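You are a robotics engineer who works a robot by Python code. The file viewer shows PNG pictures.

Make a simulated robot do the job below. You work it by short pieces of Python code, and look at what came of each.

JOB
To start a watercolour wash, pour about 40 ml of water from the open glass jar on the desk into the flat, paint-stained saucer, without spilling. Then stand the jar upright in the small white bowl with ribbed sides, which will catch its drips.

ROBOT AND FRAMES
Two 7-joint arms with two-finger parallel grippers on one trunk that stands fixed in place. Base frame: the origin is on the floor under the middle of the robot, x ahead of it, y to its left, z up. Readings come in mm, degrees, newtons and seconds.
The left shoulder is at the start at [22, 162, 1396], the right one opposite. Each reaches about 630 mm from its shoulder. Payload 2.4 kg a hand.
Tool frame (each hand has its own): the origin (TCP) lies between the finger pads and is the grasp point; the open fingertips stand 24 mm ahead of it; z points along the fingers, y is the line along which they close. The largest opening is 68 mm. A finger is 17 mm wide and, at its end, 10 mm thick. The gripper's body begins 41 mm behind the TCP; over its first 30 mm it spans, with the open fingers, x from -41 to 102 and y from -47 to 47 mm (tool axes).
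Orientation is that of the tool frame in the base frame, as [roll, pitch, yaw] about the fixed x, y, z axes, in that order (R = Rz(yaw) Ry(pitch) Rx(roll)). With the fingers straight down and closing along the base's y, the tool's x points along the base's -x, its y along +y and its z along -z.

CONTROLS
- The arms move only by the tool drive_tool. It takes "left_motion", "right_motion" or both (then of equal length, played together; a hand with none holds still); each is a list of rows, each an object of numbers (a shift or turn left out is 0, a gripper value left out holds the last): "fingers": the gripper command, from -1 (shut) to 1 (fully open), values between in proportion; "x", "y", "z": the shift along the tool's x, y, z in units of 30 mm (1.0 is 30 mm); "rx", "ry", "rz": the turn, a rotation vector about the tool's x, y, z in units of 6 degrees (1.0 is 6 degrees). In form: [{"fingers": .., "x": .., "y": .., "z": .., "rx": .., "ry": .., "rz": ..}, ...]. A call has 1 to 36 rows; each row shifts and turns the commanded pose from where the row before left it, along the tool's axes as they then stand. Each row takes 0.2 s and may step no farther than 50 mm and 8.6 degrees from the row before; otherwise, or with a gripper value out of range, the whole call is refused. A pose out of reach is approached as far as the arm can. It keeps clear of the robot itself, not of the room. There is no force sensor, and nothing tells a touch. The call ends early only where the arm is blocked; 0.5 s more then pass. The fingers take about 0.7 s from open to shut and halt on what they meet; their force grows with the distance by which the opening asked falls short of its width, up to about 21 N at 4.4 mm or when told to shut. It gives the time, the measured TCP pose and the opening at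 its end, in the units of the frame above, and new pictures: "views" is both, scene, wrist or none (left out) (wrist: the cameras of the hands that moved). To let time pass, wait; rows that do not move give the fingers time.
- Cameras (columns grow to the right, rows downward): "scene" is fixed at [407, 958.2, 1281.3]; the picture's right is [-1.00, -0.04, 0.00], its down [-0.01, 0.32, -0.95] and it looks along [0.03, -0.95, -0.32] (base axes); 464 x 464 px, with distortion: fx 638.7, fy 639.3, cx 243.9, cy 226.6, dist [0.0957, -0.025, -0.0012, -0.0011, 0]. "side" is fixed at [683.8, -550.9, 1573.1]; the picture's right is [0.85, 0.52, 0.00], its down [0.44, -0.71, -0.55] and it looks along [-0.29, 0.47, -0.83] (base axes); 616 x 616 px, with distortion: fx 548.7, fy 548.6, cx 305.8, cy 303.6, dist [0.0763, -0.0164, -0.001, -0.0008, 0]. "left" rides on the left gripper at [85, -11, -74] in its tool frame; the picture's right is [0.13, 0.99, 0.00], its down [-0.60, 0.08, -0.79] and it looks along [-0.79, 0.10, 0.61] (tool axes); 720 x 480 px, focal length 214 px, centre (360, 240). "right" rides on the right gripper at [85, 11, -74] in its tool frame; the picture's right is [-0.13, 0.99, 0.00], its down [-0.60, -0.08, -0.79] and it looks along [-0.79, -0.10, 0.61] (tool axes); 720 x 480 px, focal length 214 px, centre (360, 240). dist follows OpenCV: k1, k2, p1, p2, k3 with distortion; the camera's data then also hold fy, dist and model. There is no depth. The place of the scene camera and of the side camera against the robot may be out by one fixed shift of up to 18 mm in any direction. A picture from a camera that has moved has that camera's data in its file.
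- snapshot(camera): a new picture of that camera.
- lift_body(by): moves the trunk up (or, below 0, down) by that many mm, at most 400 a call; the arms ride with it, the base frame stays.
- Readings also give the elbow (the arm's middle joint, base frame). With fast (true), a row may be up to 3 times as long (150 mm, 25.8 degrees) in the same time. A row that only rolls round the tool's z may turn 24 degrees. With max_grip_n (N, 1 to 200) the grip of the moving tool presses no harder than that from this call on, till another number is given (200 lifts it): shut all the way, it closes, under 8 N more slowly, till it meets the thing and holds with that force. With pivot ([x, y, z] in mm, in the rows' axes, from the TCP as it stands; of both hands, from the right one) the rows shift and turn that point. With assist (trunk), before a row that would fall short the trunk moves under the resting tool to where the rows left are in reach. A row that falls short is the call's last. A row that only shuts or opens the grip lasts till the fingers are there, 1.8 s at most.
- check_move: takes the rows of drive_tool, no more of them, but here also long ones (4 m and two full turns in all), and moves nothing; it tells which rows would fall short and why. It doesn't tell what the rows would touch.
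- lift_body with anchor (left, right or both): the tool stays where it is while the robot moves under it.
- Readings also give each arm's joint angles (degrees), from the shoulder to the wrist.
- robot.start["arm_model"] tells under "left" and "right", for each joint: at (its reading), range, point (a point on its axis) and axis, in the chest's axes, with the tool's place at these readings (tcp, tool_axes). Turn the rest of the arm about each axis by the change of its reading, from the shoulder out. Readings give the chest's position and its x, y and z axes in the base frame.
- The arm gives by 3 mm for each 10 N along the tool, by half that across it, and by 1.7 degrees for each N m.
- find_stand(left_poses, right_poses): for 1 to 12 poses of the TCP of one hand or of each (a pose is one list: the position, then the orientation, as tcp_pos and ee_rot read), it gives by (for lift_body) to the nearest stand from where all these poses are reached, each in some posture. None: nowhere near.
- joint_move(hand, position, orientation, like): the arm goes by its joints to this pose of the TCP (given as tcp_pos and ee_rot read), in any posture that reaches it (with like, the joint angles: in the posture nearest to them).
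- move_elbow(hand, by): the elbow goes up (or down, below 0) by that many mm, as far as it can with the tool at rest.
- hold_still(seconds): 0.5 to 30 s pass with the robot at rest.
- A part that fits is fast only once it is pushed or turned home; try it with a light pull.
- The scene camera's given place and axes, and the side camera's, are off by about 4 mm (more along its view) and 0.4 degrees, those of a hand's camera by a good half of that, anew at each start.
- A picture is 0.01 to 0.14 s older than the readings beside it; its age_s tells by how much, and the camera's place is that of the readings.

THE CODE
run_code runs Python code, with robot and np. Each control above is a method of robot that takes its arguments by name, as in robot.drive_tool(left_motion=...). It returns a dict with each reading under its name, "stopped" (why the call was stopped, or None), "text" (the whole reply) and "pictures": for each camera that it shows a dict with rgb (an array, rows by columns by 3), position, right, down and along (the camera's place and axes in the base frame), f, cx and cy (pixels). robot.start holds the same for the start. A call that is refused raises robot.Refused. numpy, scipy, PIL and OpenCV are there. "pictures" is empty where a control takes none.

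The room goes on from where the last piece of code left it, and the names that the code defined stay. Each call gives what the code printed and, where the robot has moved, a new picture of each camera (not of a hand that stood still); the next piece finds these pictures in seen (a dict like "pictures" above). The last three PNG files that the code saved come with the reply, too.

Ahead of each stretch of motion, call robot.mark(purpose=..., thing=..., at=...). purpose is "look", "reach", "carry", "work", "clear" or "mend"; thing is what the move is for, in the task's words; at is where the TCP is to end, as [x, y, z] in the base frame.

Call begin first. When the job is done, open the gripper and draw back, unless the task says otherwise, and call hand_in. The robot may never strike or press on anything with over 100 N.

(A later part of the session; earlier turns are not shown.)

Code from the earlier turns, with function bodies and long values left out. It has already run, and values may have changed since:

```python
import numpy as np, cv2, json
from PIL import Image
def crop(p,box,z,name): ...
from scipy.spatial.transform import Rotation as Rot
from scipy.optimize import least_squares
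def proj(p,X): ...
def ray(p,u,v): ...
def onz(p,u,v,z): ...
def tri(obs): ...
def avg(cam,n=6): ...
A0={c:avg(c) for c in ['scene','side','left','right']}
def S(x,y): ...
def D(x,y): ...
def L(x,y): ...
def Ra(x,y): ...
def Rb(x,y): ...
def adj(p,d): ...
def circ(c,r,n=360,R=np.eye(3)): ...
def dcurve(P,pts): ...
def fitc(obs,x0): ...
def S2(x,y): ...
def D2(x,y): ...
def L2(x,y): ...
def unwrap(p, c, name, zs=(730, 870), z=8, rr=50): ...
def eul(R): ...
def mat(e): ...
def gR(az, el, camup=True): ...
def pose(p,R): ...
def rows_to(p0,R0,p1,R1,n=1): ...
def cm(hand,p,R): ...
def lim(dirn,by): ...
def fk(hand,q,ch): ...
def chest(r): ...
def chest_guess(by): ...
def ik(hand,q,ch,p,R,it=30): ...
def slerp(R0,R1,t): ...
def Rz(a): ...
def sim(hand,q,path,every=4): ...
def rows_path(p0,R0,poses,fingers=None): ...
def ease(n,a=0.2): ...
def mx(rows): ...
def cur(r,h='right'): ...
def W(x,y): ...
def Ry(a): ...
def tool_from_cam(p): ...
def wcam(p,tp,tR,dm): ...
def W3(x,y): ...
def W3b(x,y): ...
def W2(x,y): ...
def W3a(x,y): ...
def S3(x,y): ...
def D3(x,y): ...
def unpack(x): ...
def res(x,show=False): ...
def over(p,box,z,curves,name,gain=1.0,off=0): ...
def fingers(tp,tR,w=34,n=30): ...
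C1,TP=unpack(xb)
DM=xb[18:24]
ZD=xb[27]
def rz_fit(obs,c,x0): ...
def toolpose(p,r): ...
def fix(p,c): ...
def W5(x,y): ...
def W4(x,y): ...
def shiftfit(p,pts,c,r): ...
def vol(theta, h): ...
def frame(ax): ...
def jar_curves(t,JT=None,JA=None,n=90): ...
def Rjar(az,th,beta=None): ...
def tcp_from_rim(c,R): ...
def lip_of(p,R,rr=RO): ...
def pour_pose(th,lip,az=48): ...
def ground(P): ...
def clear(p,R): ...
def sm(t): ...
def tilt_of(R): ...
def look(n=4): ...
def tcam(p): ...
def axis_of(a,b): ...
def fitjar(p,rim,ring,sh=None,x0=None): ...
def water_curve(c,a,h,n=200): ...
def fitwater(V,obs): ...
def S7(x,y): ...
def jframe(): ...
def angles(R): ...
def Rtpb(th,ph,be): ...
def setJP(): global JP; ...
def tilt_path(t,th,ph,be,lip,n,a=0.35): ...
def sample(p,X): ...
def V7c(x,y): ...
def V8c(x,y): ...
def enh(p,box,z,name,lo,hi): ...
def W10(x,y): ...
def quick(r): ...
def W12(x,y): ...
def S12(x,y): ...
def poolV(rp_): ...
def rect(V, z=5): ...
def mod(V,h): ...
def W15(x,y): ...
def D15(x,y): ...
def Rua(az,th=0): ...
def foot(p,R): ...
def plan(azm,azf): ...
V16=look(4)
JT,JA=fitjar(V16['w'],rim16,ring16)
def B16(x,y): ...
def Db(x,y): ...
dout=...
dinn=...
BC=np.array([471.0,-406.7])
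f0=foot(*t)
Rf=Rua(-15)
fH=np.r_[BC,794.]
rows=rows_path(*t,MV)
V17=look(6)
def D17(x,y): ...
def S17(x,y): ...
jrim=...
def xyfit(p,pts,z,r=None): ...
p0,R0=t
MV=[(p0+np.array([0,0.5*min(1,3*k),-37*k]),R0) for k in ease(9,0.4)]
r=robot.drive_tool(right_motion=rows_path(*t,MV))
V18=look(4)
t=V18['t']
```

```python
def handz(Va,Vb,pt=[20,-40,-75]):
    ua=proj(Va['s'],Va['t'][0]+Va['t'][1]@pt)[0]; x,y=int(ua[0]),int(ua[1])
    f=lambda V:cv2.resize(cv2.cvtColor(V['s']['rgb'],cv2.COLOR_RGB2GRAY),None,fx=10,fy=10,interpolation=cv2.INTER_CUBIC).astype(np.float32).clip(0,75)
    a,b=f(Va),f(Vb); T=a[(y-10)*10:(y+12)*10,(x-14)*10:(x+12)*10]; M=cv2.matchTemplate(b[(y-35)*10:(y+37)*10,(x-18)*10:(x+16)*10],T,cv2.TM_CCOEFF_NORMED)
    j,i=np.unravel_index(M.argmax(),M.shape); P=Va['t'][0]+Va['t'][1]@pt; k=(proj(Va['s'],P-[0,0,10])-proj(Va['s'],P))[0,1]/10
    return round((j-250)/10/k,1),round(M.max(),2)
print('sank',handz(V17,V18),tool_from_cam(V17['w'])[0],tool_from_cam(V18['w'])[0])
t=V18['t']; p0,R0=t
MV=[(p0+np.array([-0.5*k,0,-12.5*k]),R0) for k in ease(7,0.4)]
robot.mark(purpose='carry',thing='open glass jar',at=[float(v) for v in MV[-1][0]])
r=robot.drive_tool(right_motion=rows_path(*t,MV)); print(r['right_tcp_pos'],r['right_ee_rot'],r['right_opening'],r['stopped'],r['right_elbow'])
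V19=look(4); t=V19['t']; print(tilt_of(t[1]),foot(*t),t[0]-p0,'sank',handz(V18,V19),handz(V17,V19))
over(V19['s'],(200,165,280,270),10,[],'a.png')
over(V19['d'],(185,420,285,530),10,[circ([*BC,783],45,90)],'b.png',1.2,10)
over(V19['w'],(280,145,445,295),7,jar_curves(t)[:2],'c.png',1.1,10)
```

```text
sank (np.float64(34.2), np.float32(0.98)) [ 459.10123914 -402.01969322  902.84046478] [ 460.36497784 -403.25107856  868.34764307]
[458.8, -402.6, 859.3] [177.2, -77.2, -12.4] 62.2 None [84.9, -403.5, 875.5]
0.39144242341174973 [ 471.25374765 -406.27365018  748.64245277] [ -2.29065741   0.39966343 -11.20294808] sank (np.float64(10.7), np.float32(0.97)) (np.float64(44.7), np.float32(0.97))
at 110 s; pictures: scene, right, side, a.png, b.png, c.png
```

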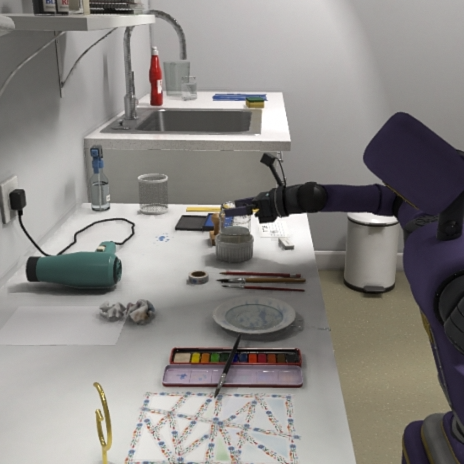

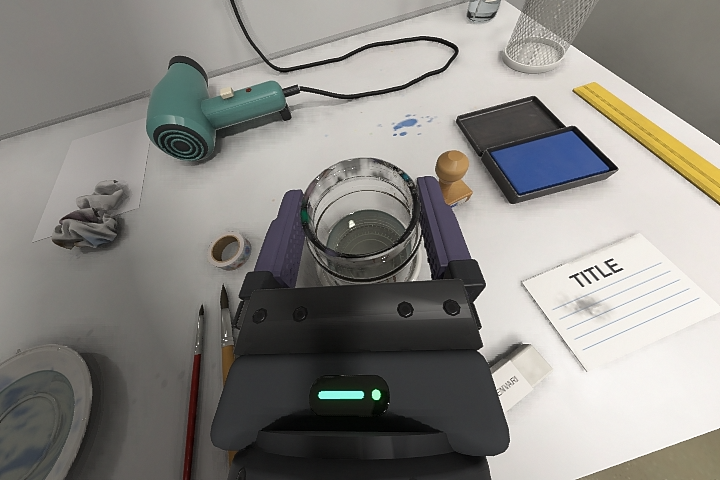

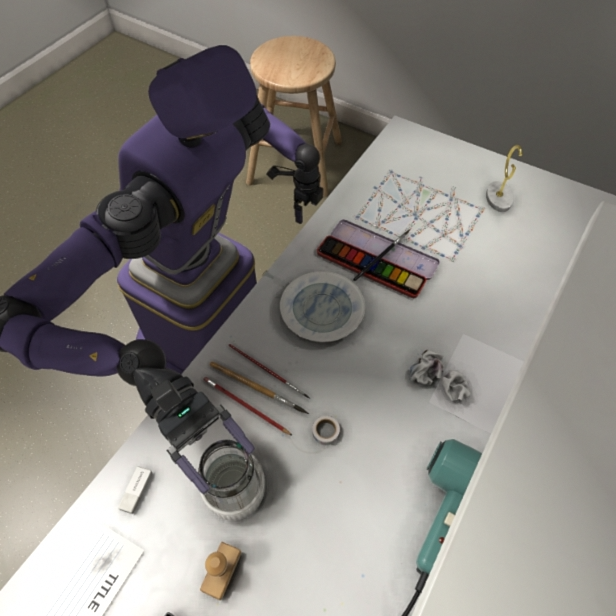

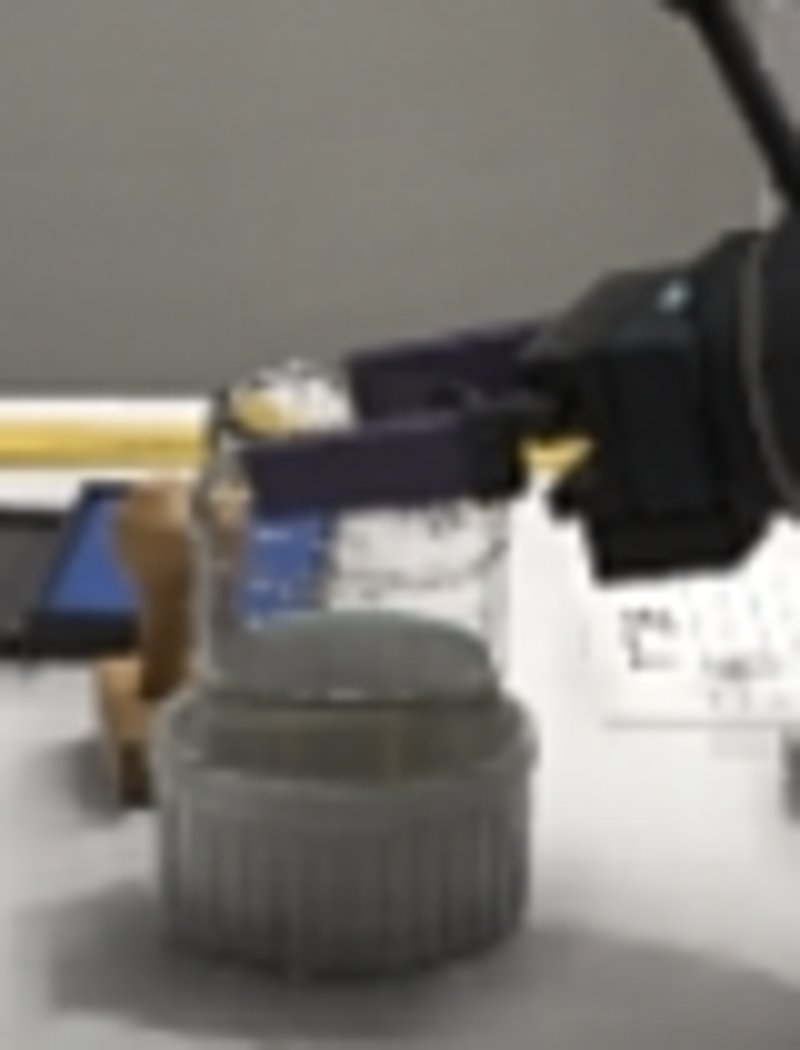

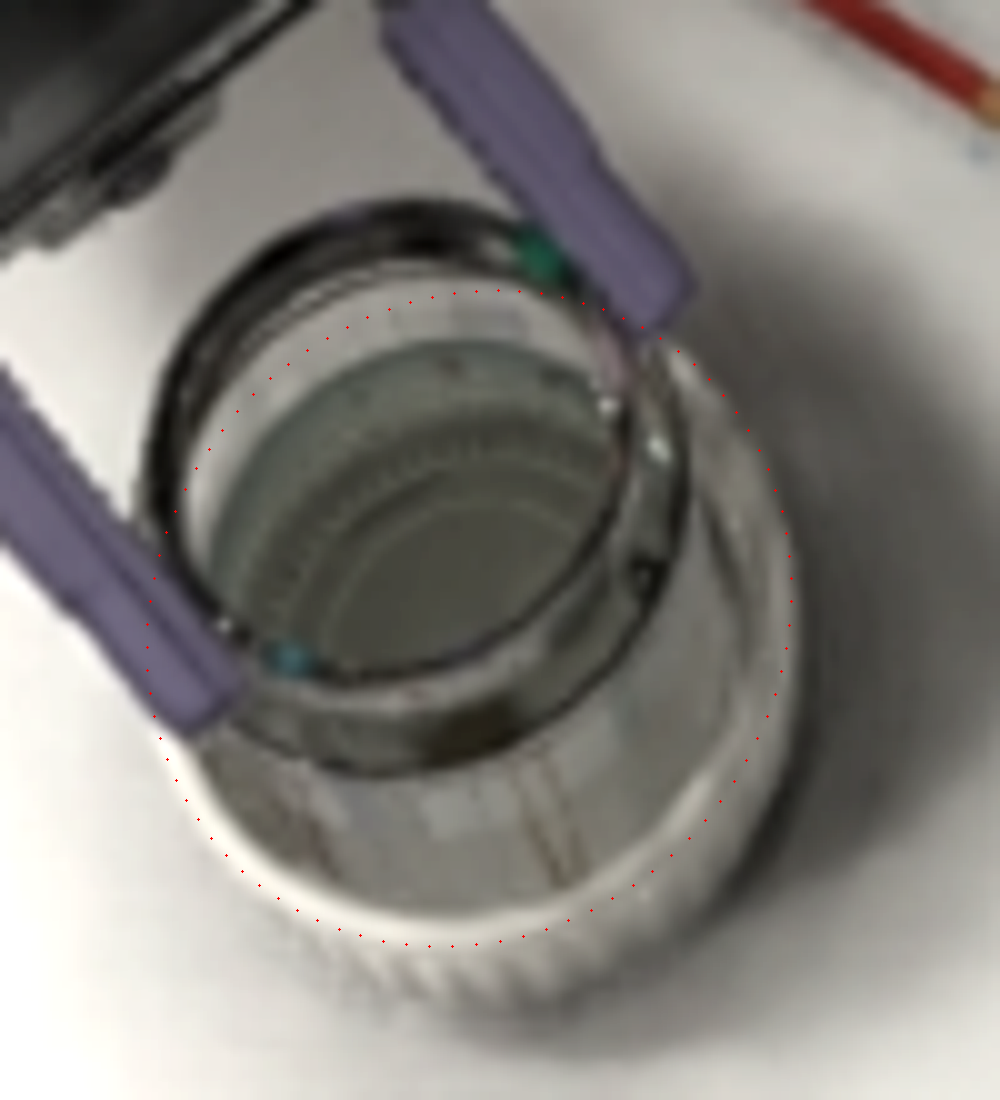

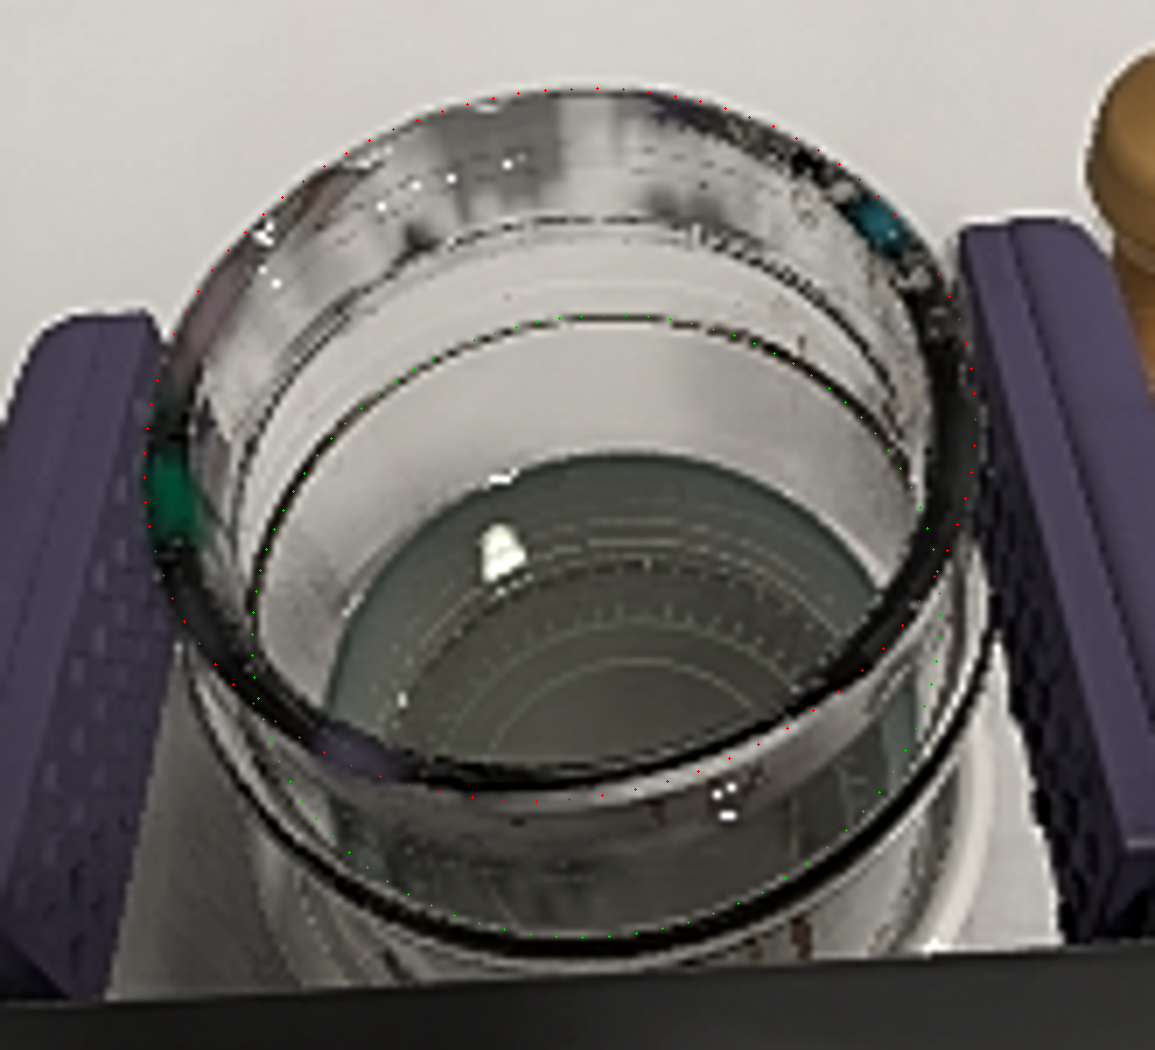

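```python
def desk_img(p,res=1.0):
    X,Y=np.meshgrid(np.arange(300,760,res),np.arange(-760,-200,res)); P=np.stack([X,Y,np.full_like(X,ZD+0.5)],-1)
    uv=(proj(p,P.reshape(-1,3))-0.5).reshape(*X.shape,2).astype(np.float32)
    return cv2.remap(cv2.cvtColor(p['rgb'],cv2.COLOR_RGB2GRAY),uv[...,0],uv[...,1],cv2.INTER_LINEAR)
def relpose(Va,Vb):
    ga,gb=[cv2.cvtColor(V['w']['rgb'],cv2.COLOR_RGB2GRAY) for V in (Va,Vb)]
    feats=[((406,130),ZD),((590,276),ZD),((575,305),ZD),((620,300),ZD),((572,95),ZD+2),((47,244),ZD),((146,213),ZD),((234,254),752),((210,312),743),((231,292),745),((460,125),748),((508,203),748),((607,175),748),((530,105),748),((188,150),775),((294,99),755),((452,55),743),((530,65),743),((450,172),803)]
    X=np.array([onz(Va['w'],u,v,z) for (u,v),z in feats]); ua=np.array([f[0] for f in feats],np.float32)-0.5
    ub=(proj(Vb['w'],X)-0.5).astype(np.float32)
    ub,st,er=cv2.calcOpticalFlowPyrLK(ga,gb,ua.reshape(-1,1,2),ub.reshape(-1,1,2).copy(),winSize=(17,17),maxLevel=1,flags=cv2.OPTFLOW_USE_INITIAL_FLOW); ub=ub[:,0]+0.5
    def rs(x): return (proj(wcam(Vb['w'],Va['t'][0]+x[:3],Va['t'][1]@Rot.from_rotvec(np.radians(x[3:])).as_matrix(),DM),X)-ub).ravel()
    f=least_squares(rs,np.r_[Vb['t'][0]-Va['t'][0],0,0,0],loss='cauchy',f_scale=0.3); return f.x.round(2),np.median(np.abs(f.fun)).round(2)
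print(relpose(V18,V17),relpose(V18,V19))
for V in (V17,V18,V19): print(V['r']['right_joint angles'],V['r']['chest position'],fk('right',V['r']['right_joint angles'],chest(V['r']))[0].round(1),V['r']['right_tcp_pos'])
```

```text
(array([ 1.43,  1.22, 36.11, -0.22, -0.29, -0.08]), np.float64(0.45)) (array([ -1.61,  -0.54, -10.99,  -0.02,   0.14,  -0.14]), np.float64(0.14))
[104.0, 95.4, -67.7, 113.2, 47.6, -45.4, -131.4] [75.4, -0.3, 870.6] [ 455.6 -399.3  909.6] [458.9, -402.0, 904.1]
[99.9, 97.6, -72.8, 115.4, 37.6, -39.7, -121.6] [75.4, -0.3, 870.6] [ 456.2 -399.8  873.9] [460.4, -403.2, 871.1]
[98.7, 98.4, -74.7, 116.0, 33.5, -37.8, -117.9] [74.8, -0.0, 871.0] [ 454.5 -400.3  863.3] [458.8, -402.6, 859.3]
at 110 s; pictures: none, as the robot has not moved
```

```python
t=V19['t']; p0,R0=t
robot.mark(purpose='clear',thing='open glass jar',at=[float(v) for v in p0])
r=robot.drive_tool(right_motion=[dict(fingers=1)]); print(r['right_tcp_pos'],r['right_ee_rot'],r['right_opening'],r['stopped'])
V20=look(4); t=V20['t']; print(relpose(V19,V20))
over(V20['s'],(200,165,280,270),10,[],'a.png')
over(V20['d'],(185,420,285,530),10,[circ([*BC,783],45,90)],'b.png',1.2,10)
over(V20['w'],(280,145,445,295),7,jar_curves(t)[:2],'c.png',1.1,10)
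```

```text
[458.5, -400.8, 856.4] [177.1, -77.1, -12.3] 67.7 None
(array([ 0.11,  0.74, -2.26, -0.02, -0.08, -0.06]), np.float64(0.12))
at 110 s; pictures: scene, right, side, a.png, b.png, c.png
```

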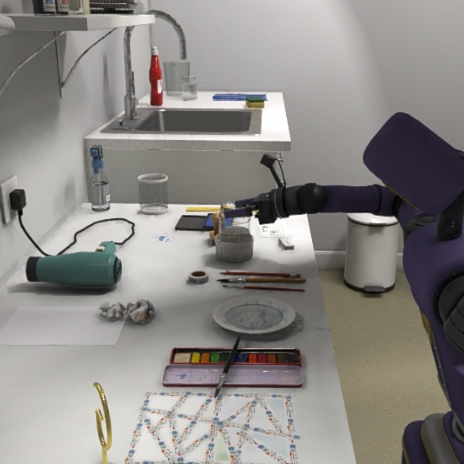

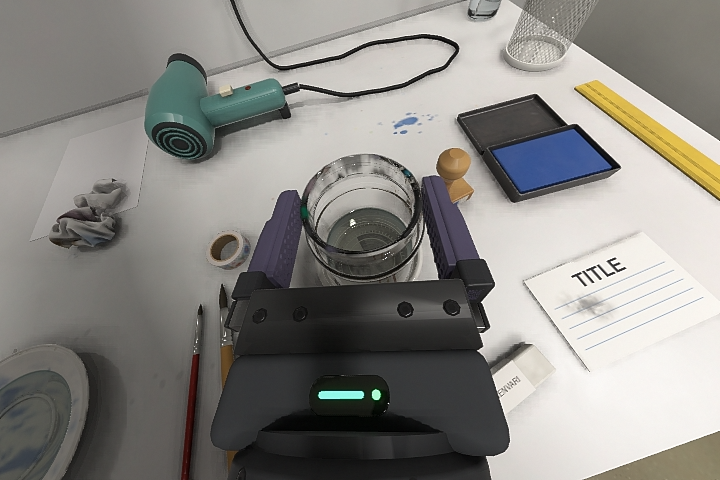

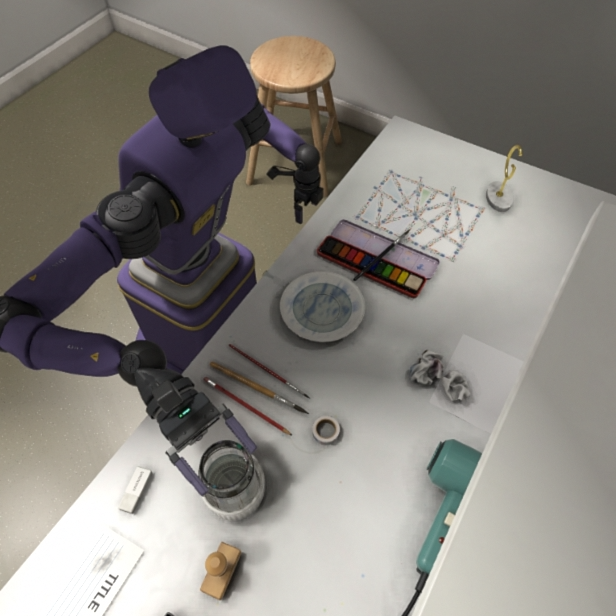

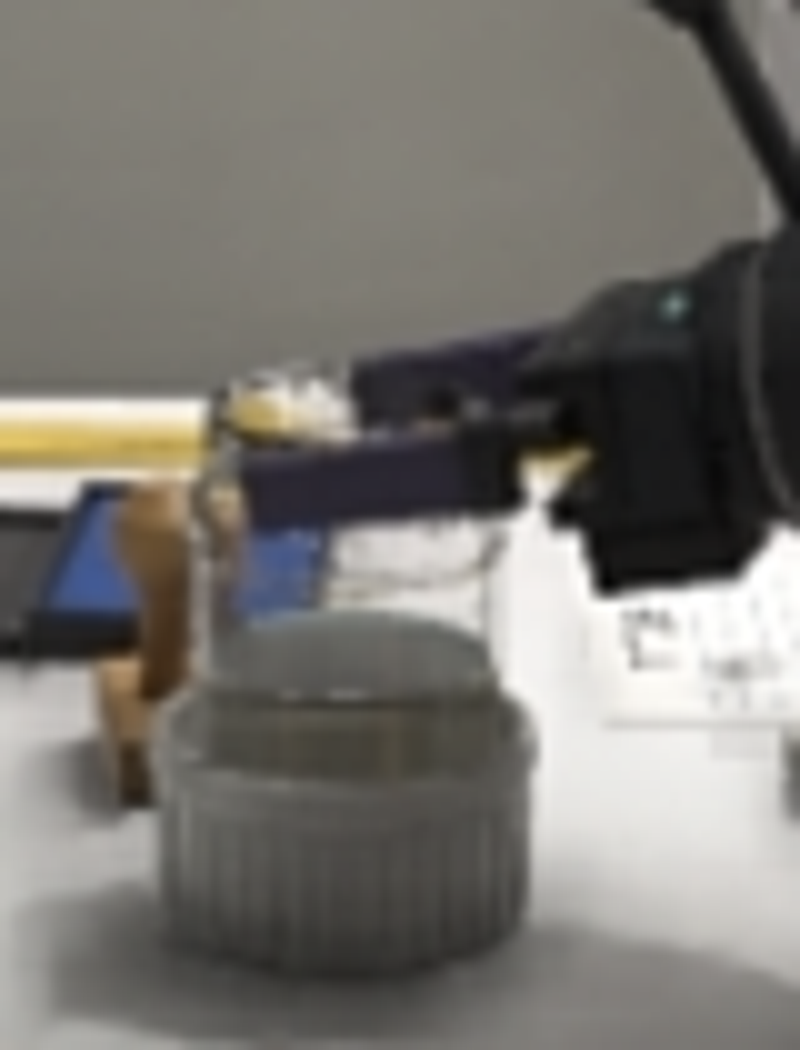

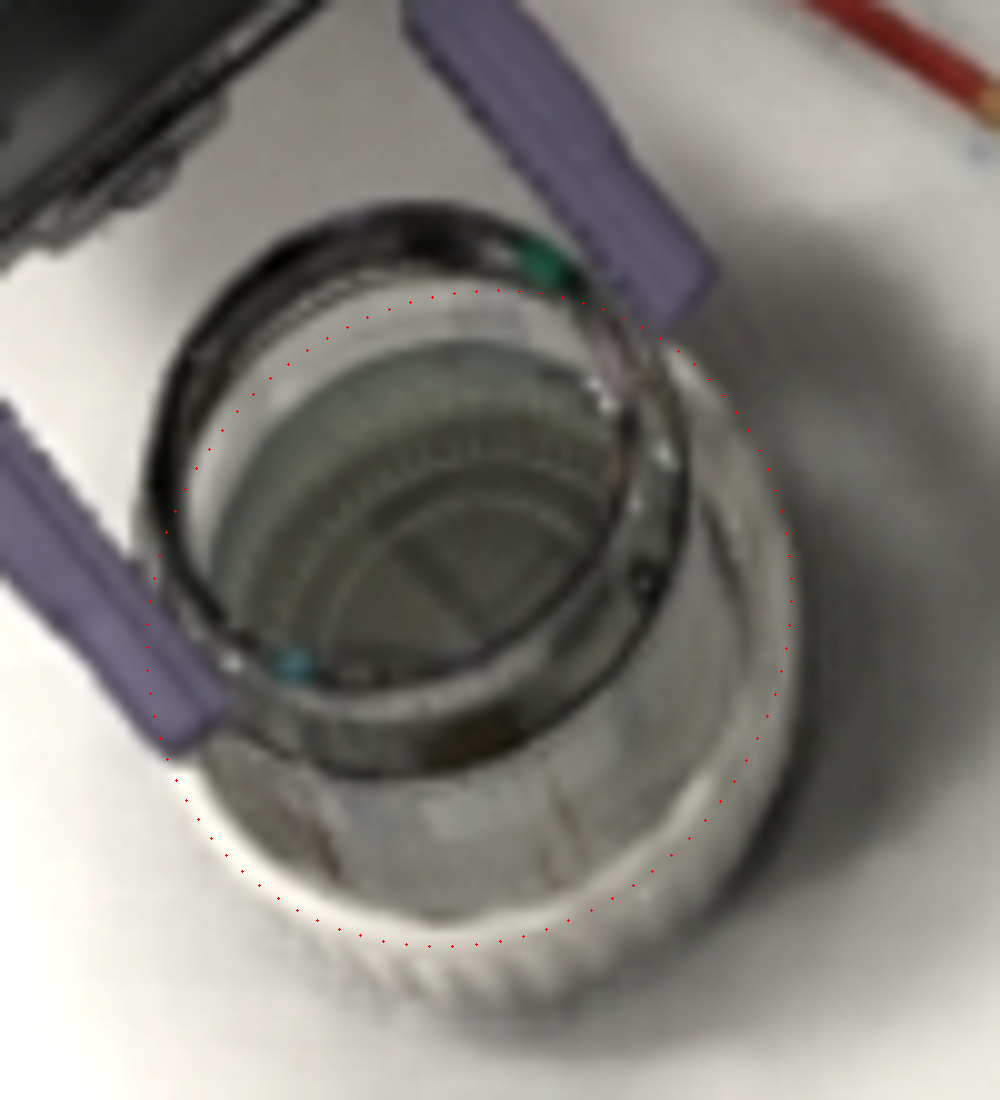

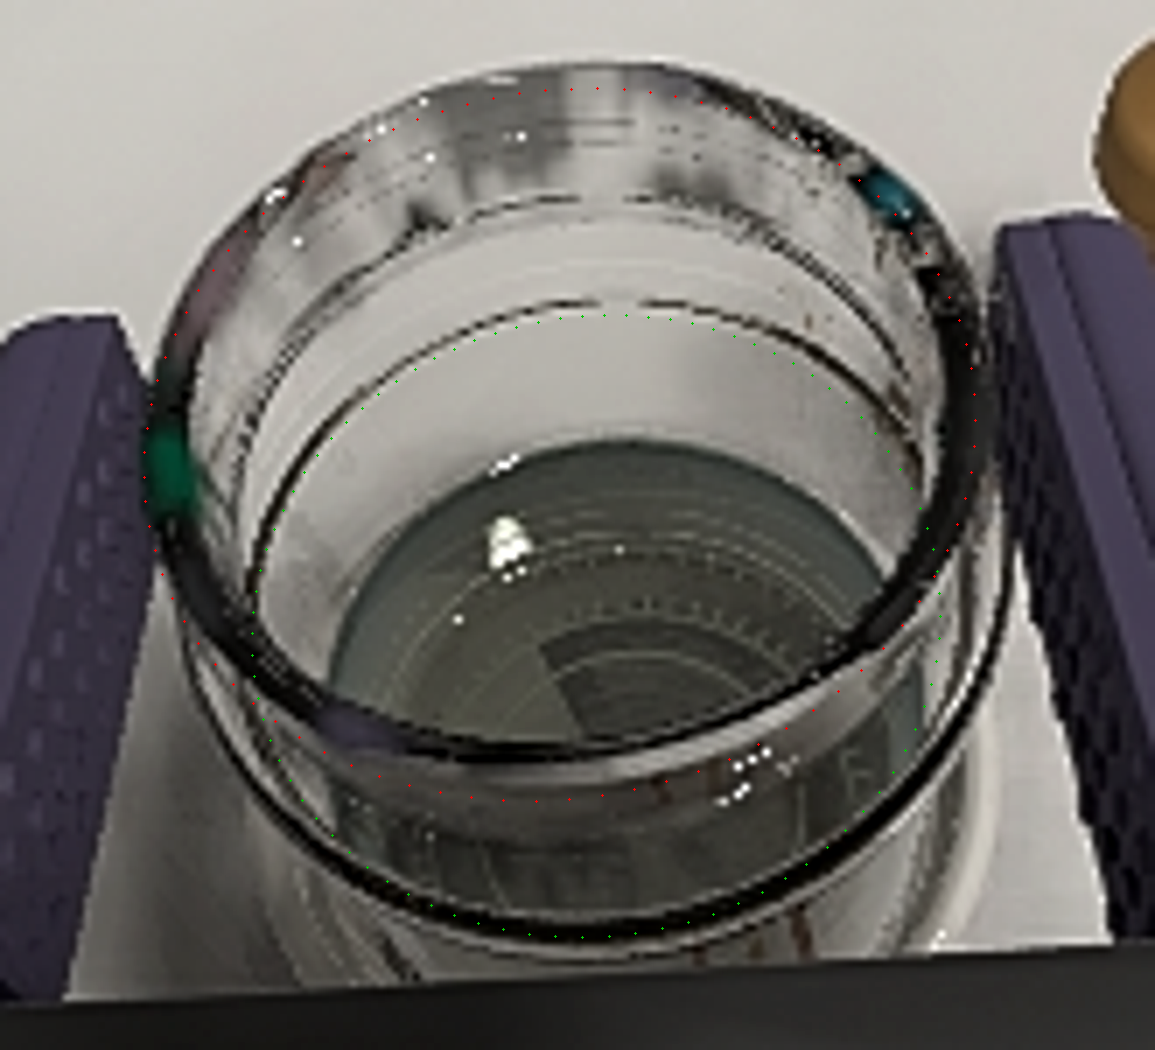

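```python
t=V20['t']; p0,R0=t; b=-np.array([R0[0,2],R0[1,2],0]); b/=np.linalg.norm(b)
c1=p0+[0,0,38]; pe=p0+b*75+[0,0,75]
MV=[((1-k)**2*p0+2*k*(1-k)*c1+k*k*pe,R0) for k in ease(10,0.35)]
rows=rows_path(*t,MV); print(mx(rows),robot.check_move(right_motion=rows)['text'])
robot.mark(purpose='clear',thing='open glass jar',at=[float(v) for v in pe])
r=robot.drive_tool(right_motion=rows); print(r['text'])
V21=look(5)
enh(V21['s'],(170,150,350,350),6,'a.png',20,235)
enh(V21['d'],(180,240,400,540),4,'b.png',30,235)
over(V21['w'],(270,110,470,300),6,[],'c.png')
```

```text
(np.float64(17.38733085499592), np.float64(0.0)) every row is in reach
time_s: 113.0
left_tcp_pos: [137.7, 335.8, 489.8]
left_ee_rot: [-179.8, -0.1, 179.9]
left_opening: 67.8
left_joint angles: [-44.8, 36.2, 27.0, 120.2, 44.6, -67.8, -1.2]
left_elbow: [-58.8, 315.8, 758.7]
right_tcp_pos: [388.2, -381.2, 933.6]
right_ee_rot: [177.2, -77.1, -12.3]
right_opening: 67.7
right_joint angles: [108.2, 108.7, -61.8, 128.5, 58.2, -52.1, -133.6]
right_elbow: [34.4, -395.3, 875.6]
right joints allow a turn about the tool's z of: [310.0, -40.0]
trunk travel left (down, up): [-83.0, 766.0]
chest position: [73.9, 0.9, 871.1]
chest axes: [[0.9559, 0.0001, -0.2936], [0.0, 1.0, 0.0004], [0.2936, -0.0004, 0.9559]]
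at 113 s; pictures: scene, right, side, a.png, b.png, c.png
```

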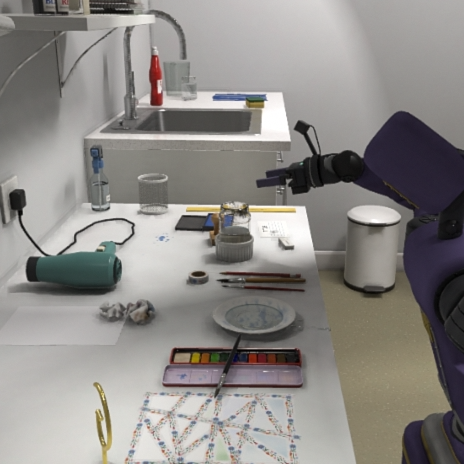

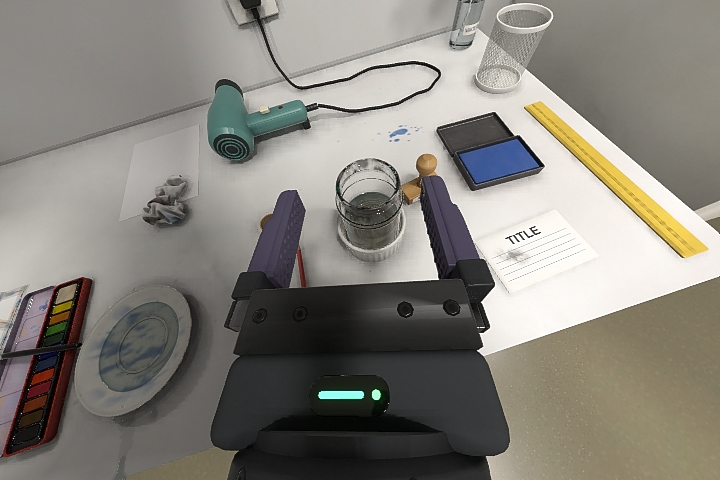

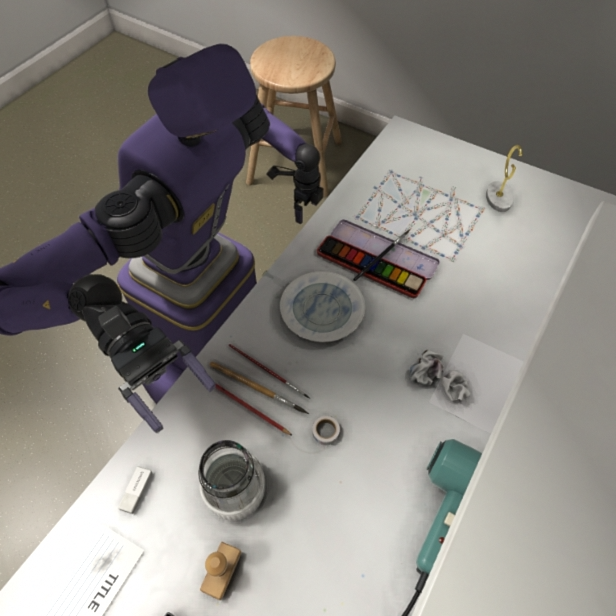

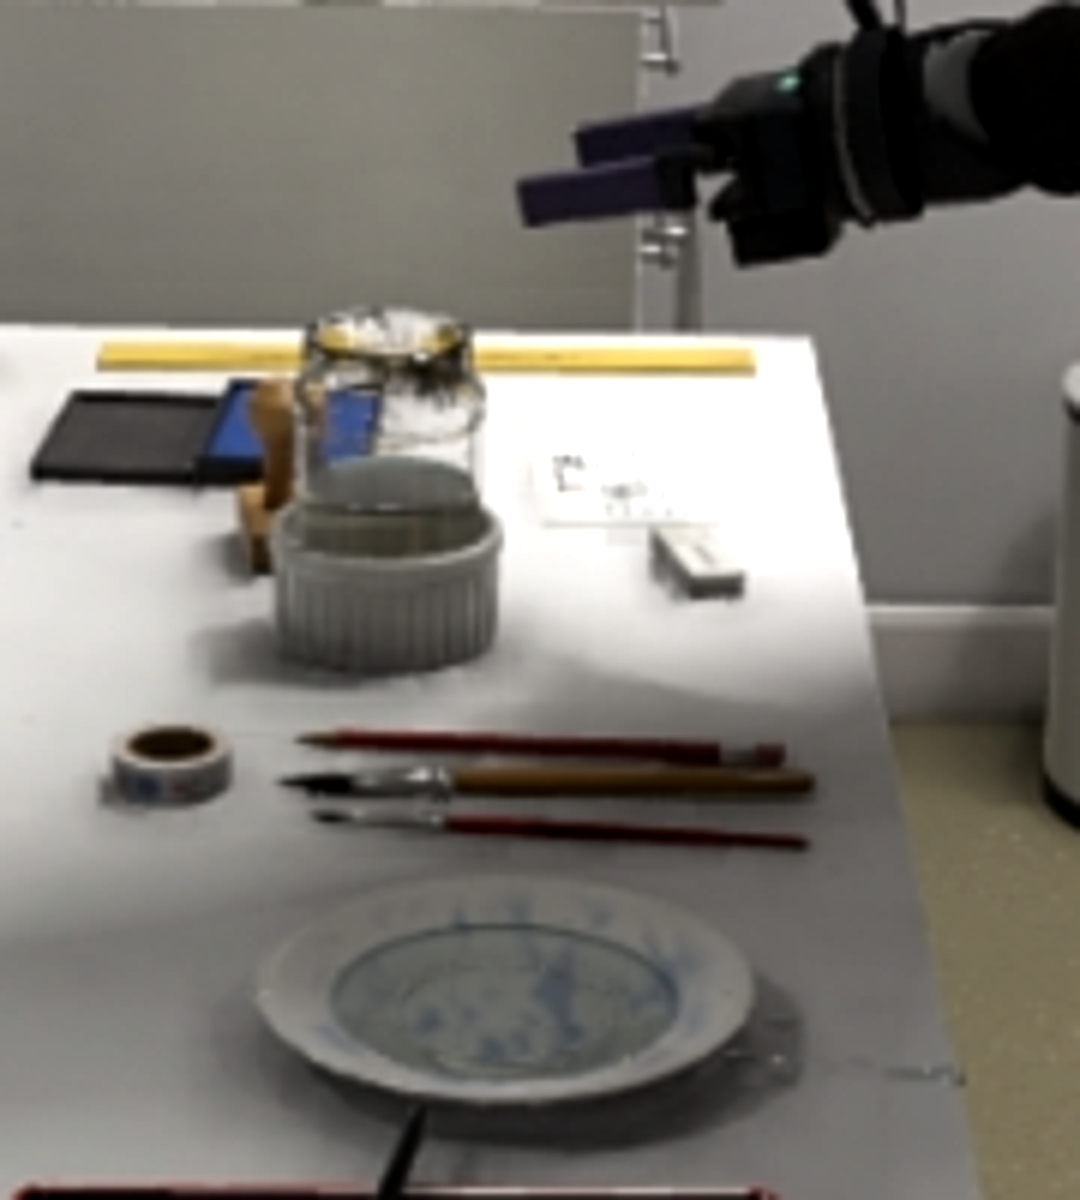

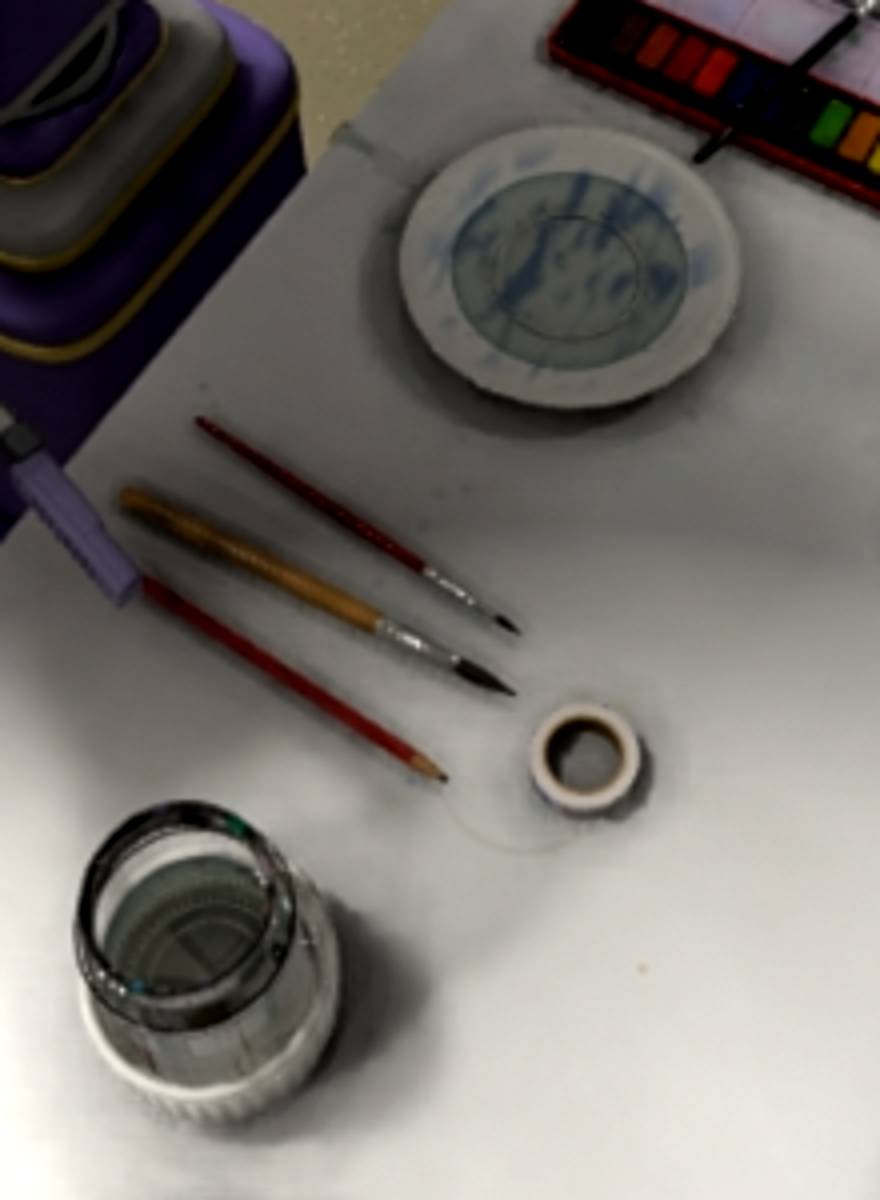

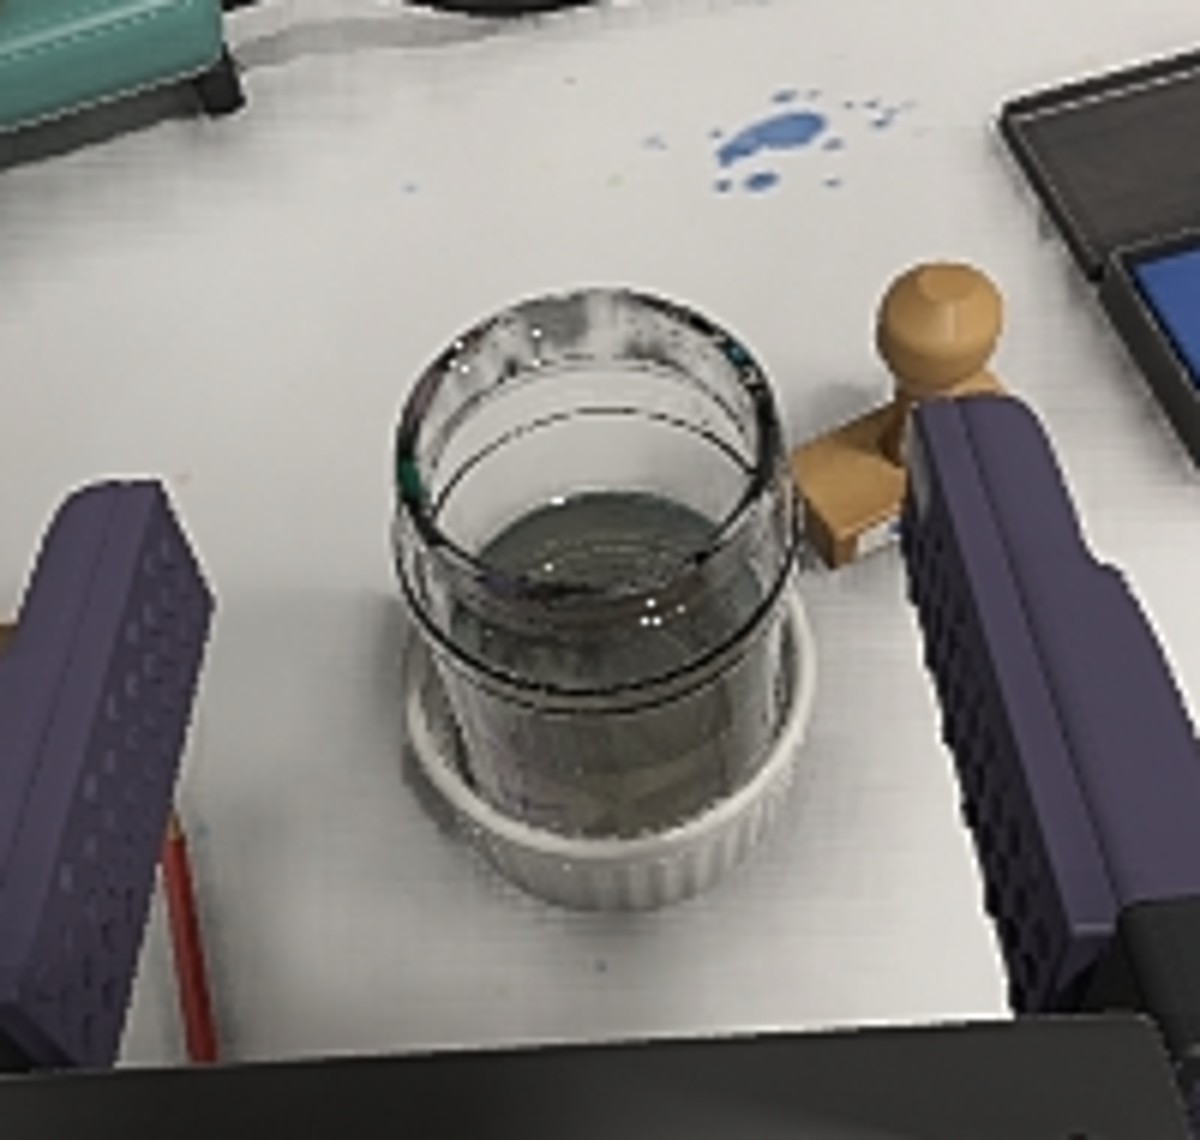

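```python
def top(p,z=ZD,k=4):
    Y,X=np.meshgrid(np.arange(40,-200,-1/k),np.arange(530,265,-1/k)); P=np.stack([X,Y,np.full_like(X,z)],-1)
    uv=(proj(p,P.reshape(-1,3))-0.5).reshape(*X.shape,2).astype(np.float32)
    im=cv2.remap(p['rgb'],uv[...,0],uv[...,1],cv2.INTER_CUBIC); return np.clip((im.astype(float)-40)*2.2,0,255).astype(np.uint8)
Image.fromarray(top(V21['w'])).save('a.png')
Image.fromarray(np.hstack([A0['side']['rgb'],V21['d']['rgb']])).save('b.png')
```

```text
at 113 s; pictures: a.png, b.png
```

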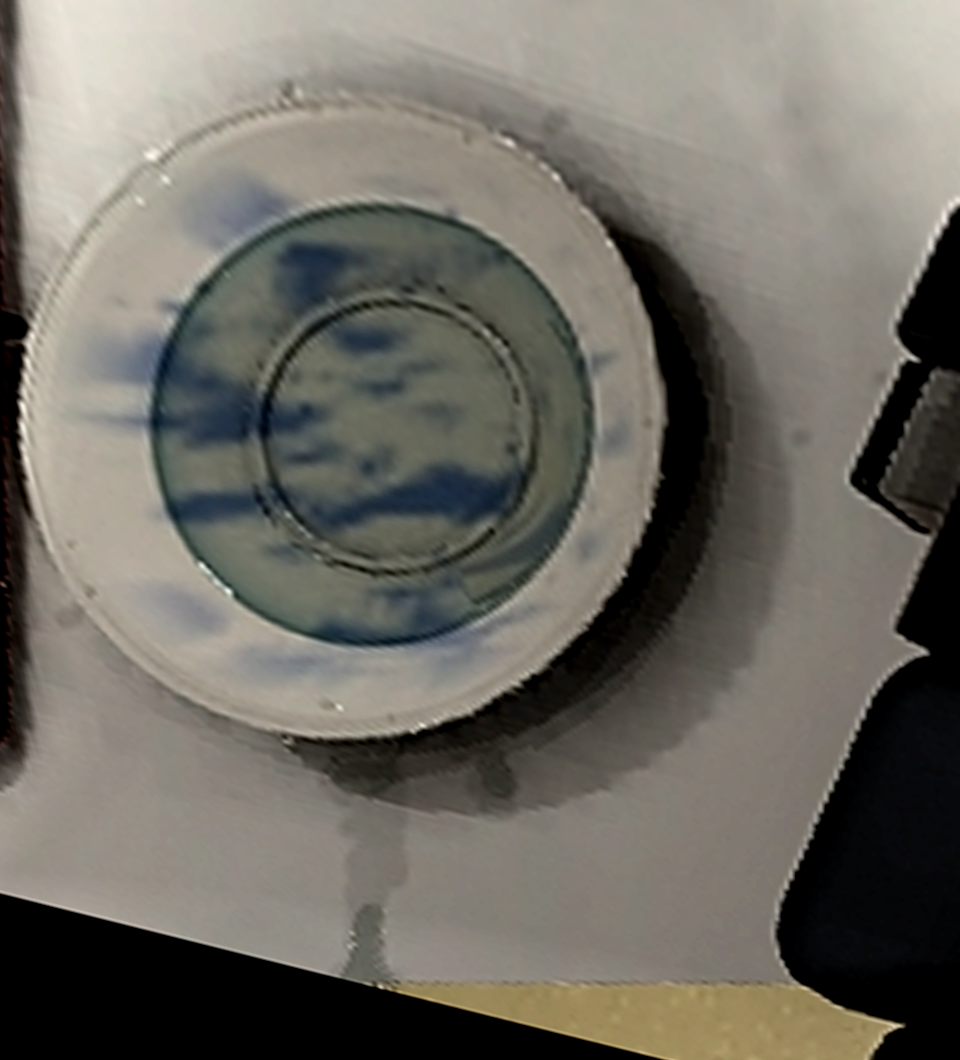

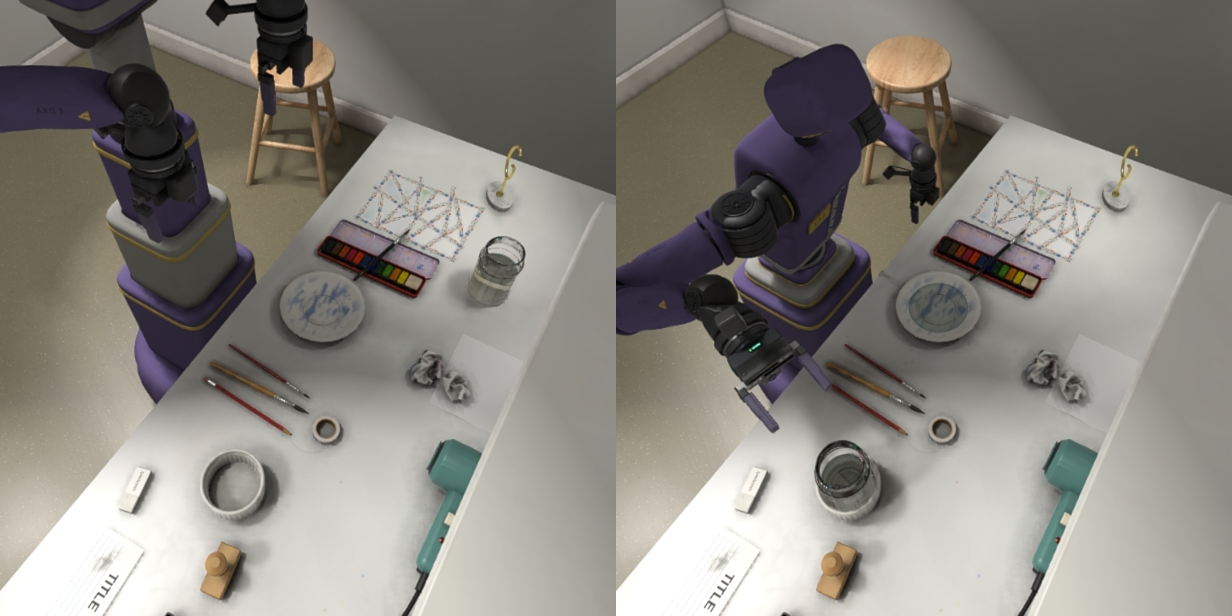

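Request:
hand_in()

```text
Handed in.
```

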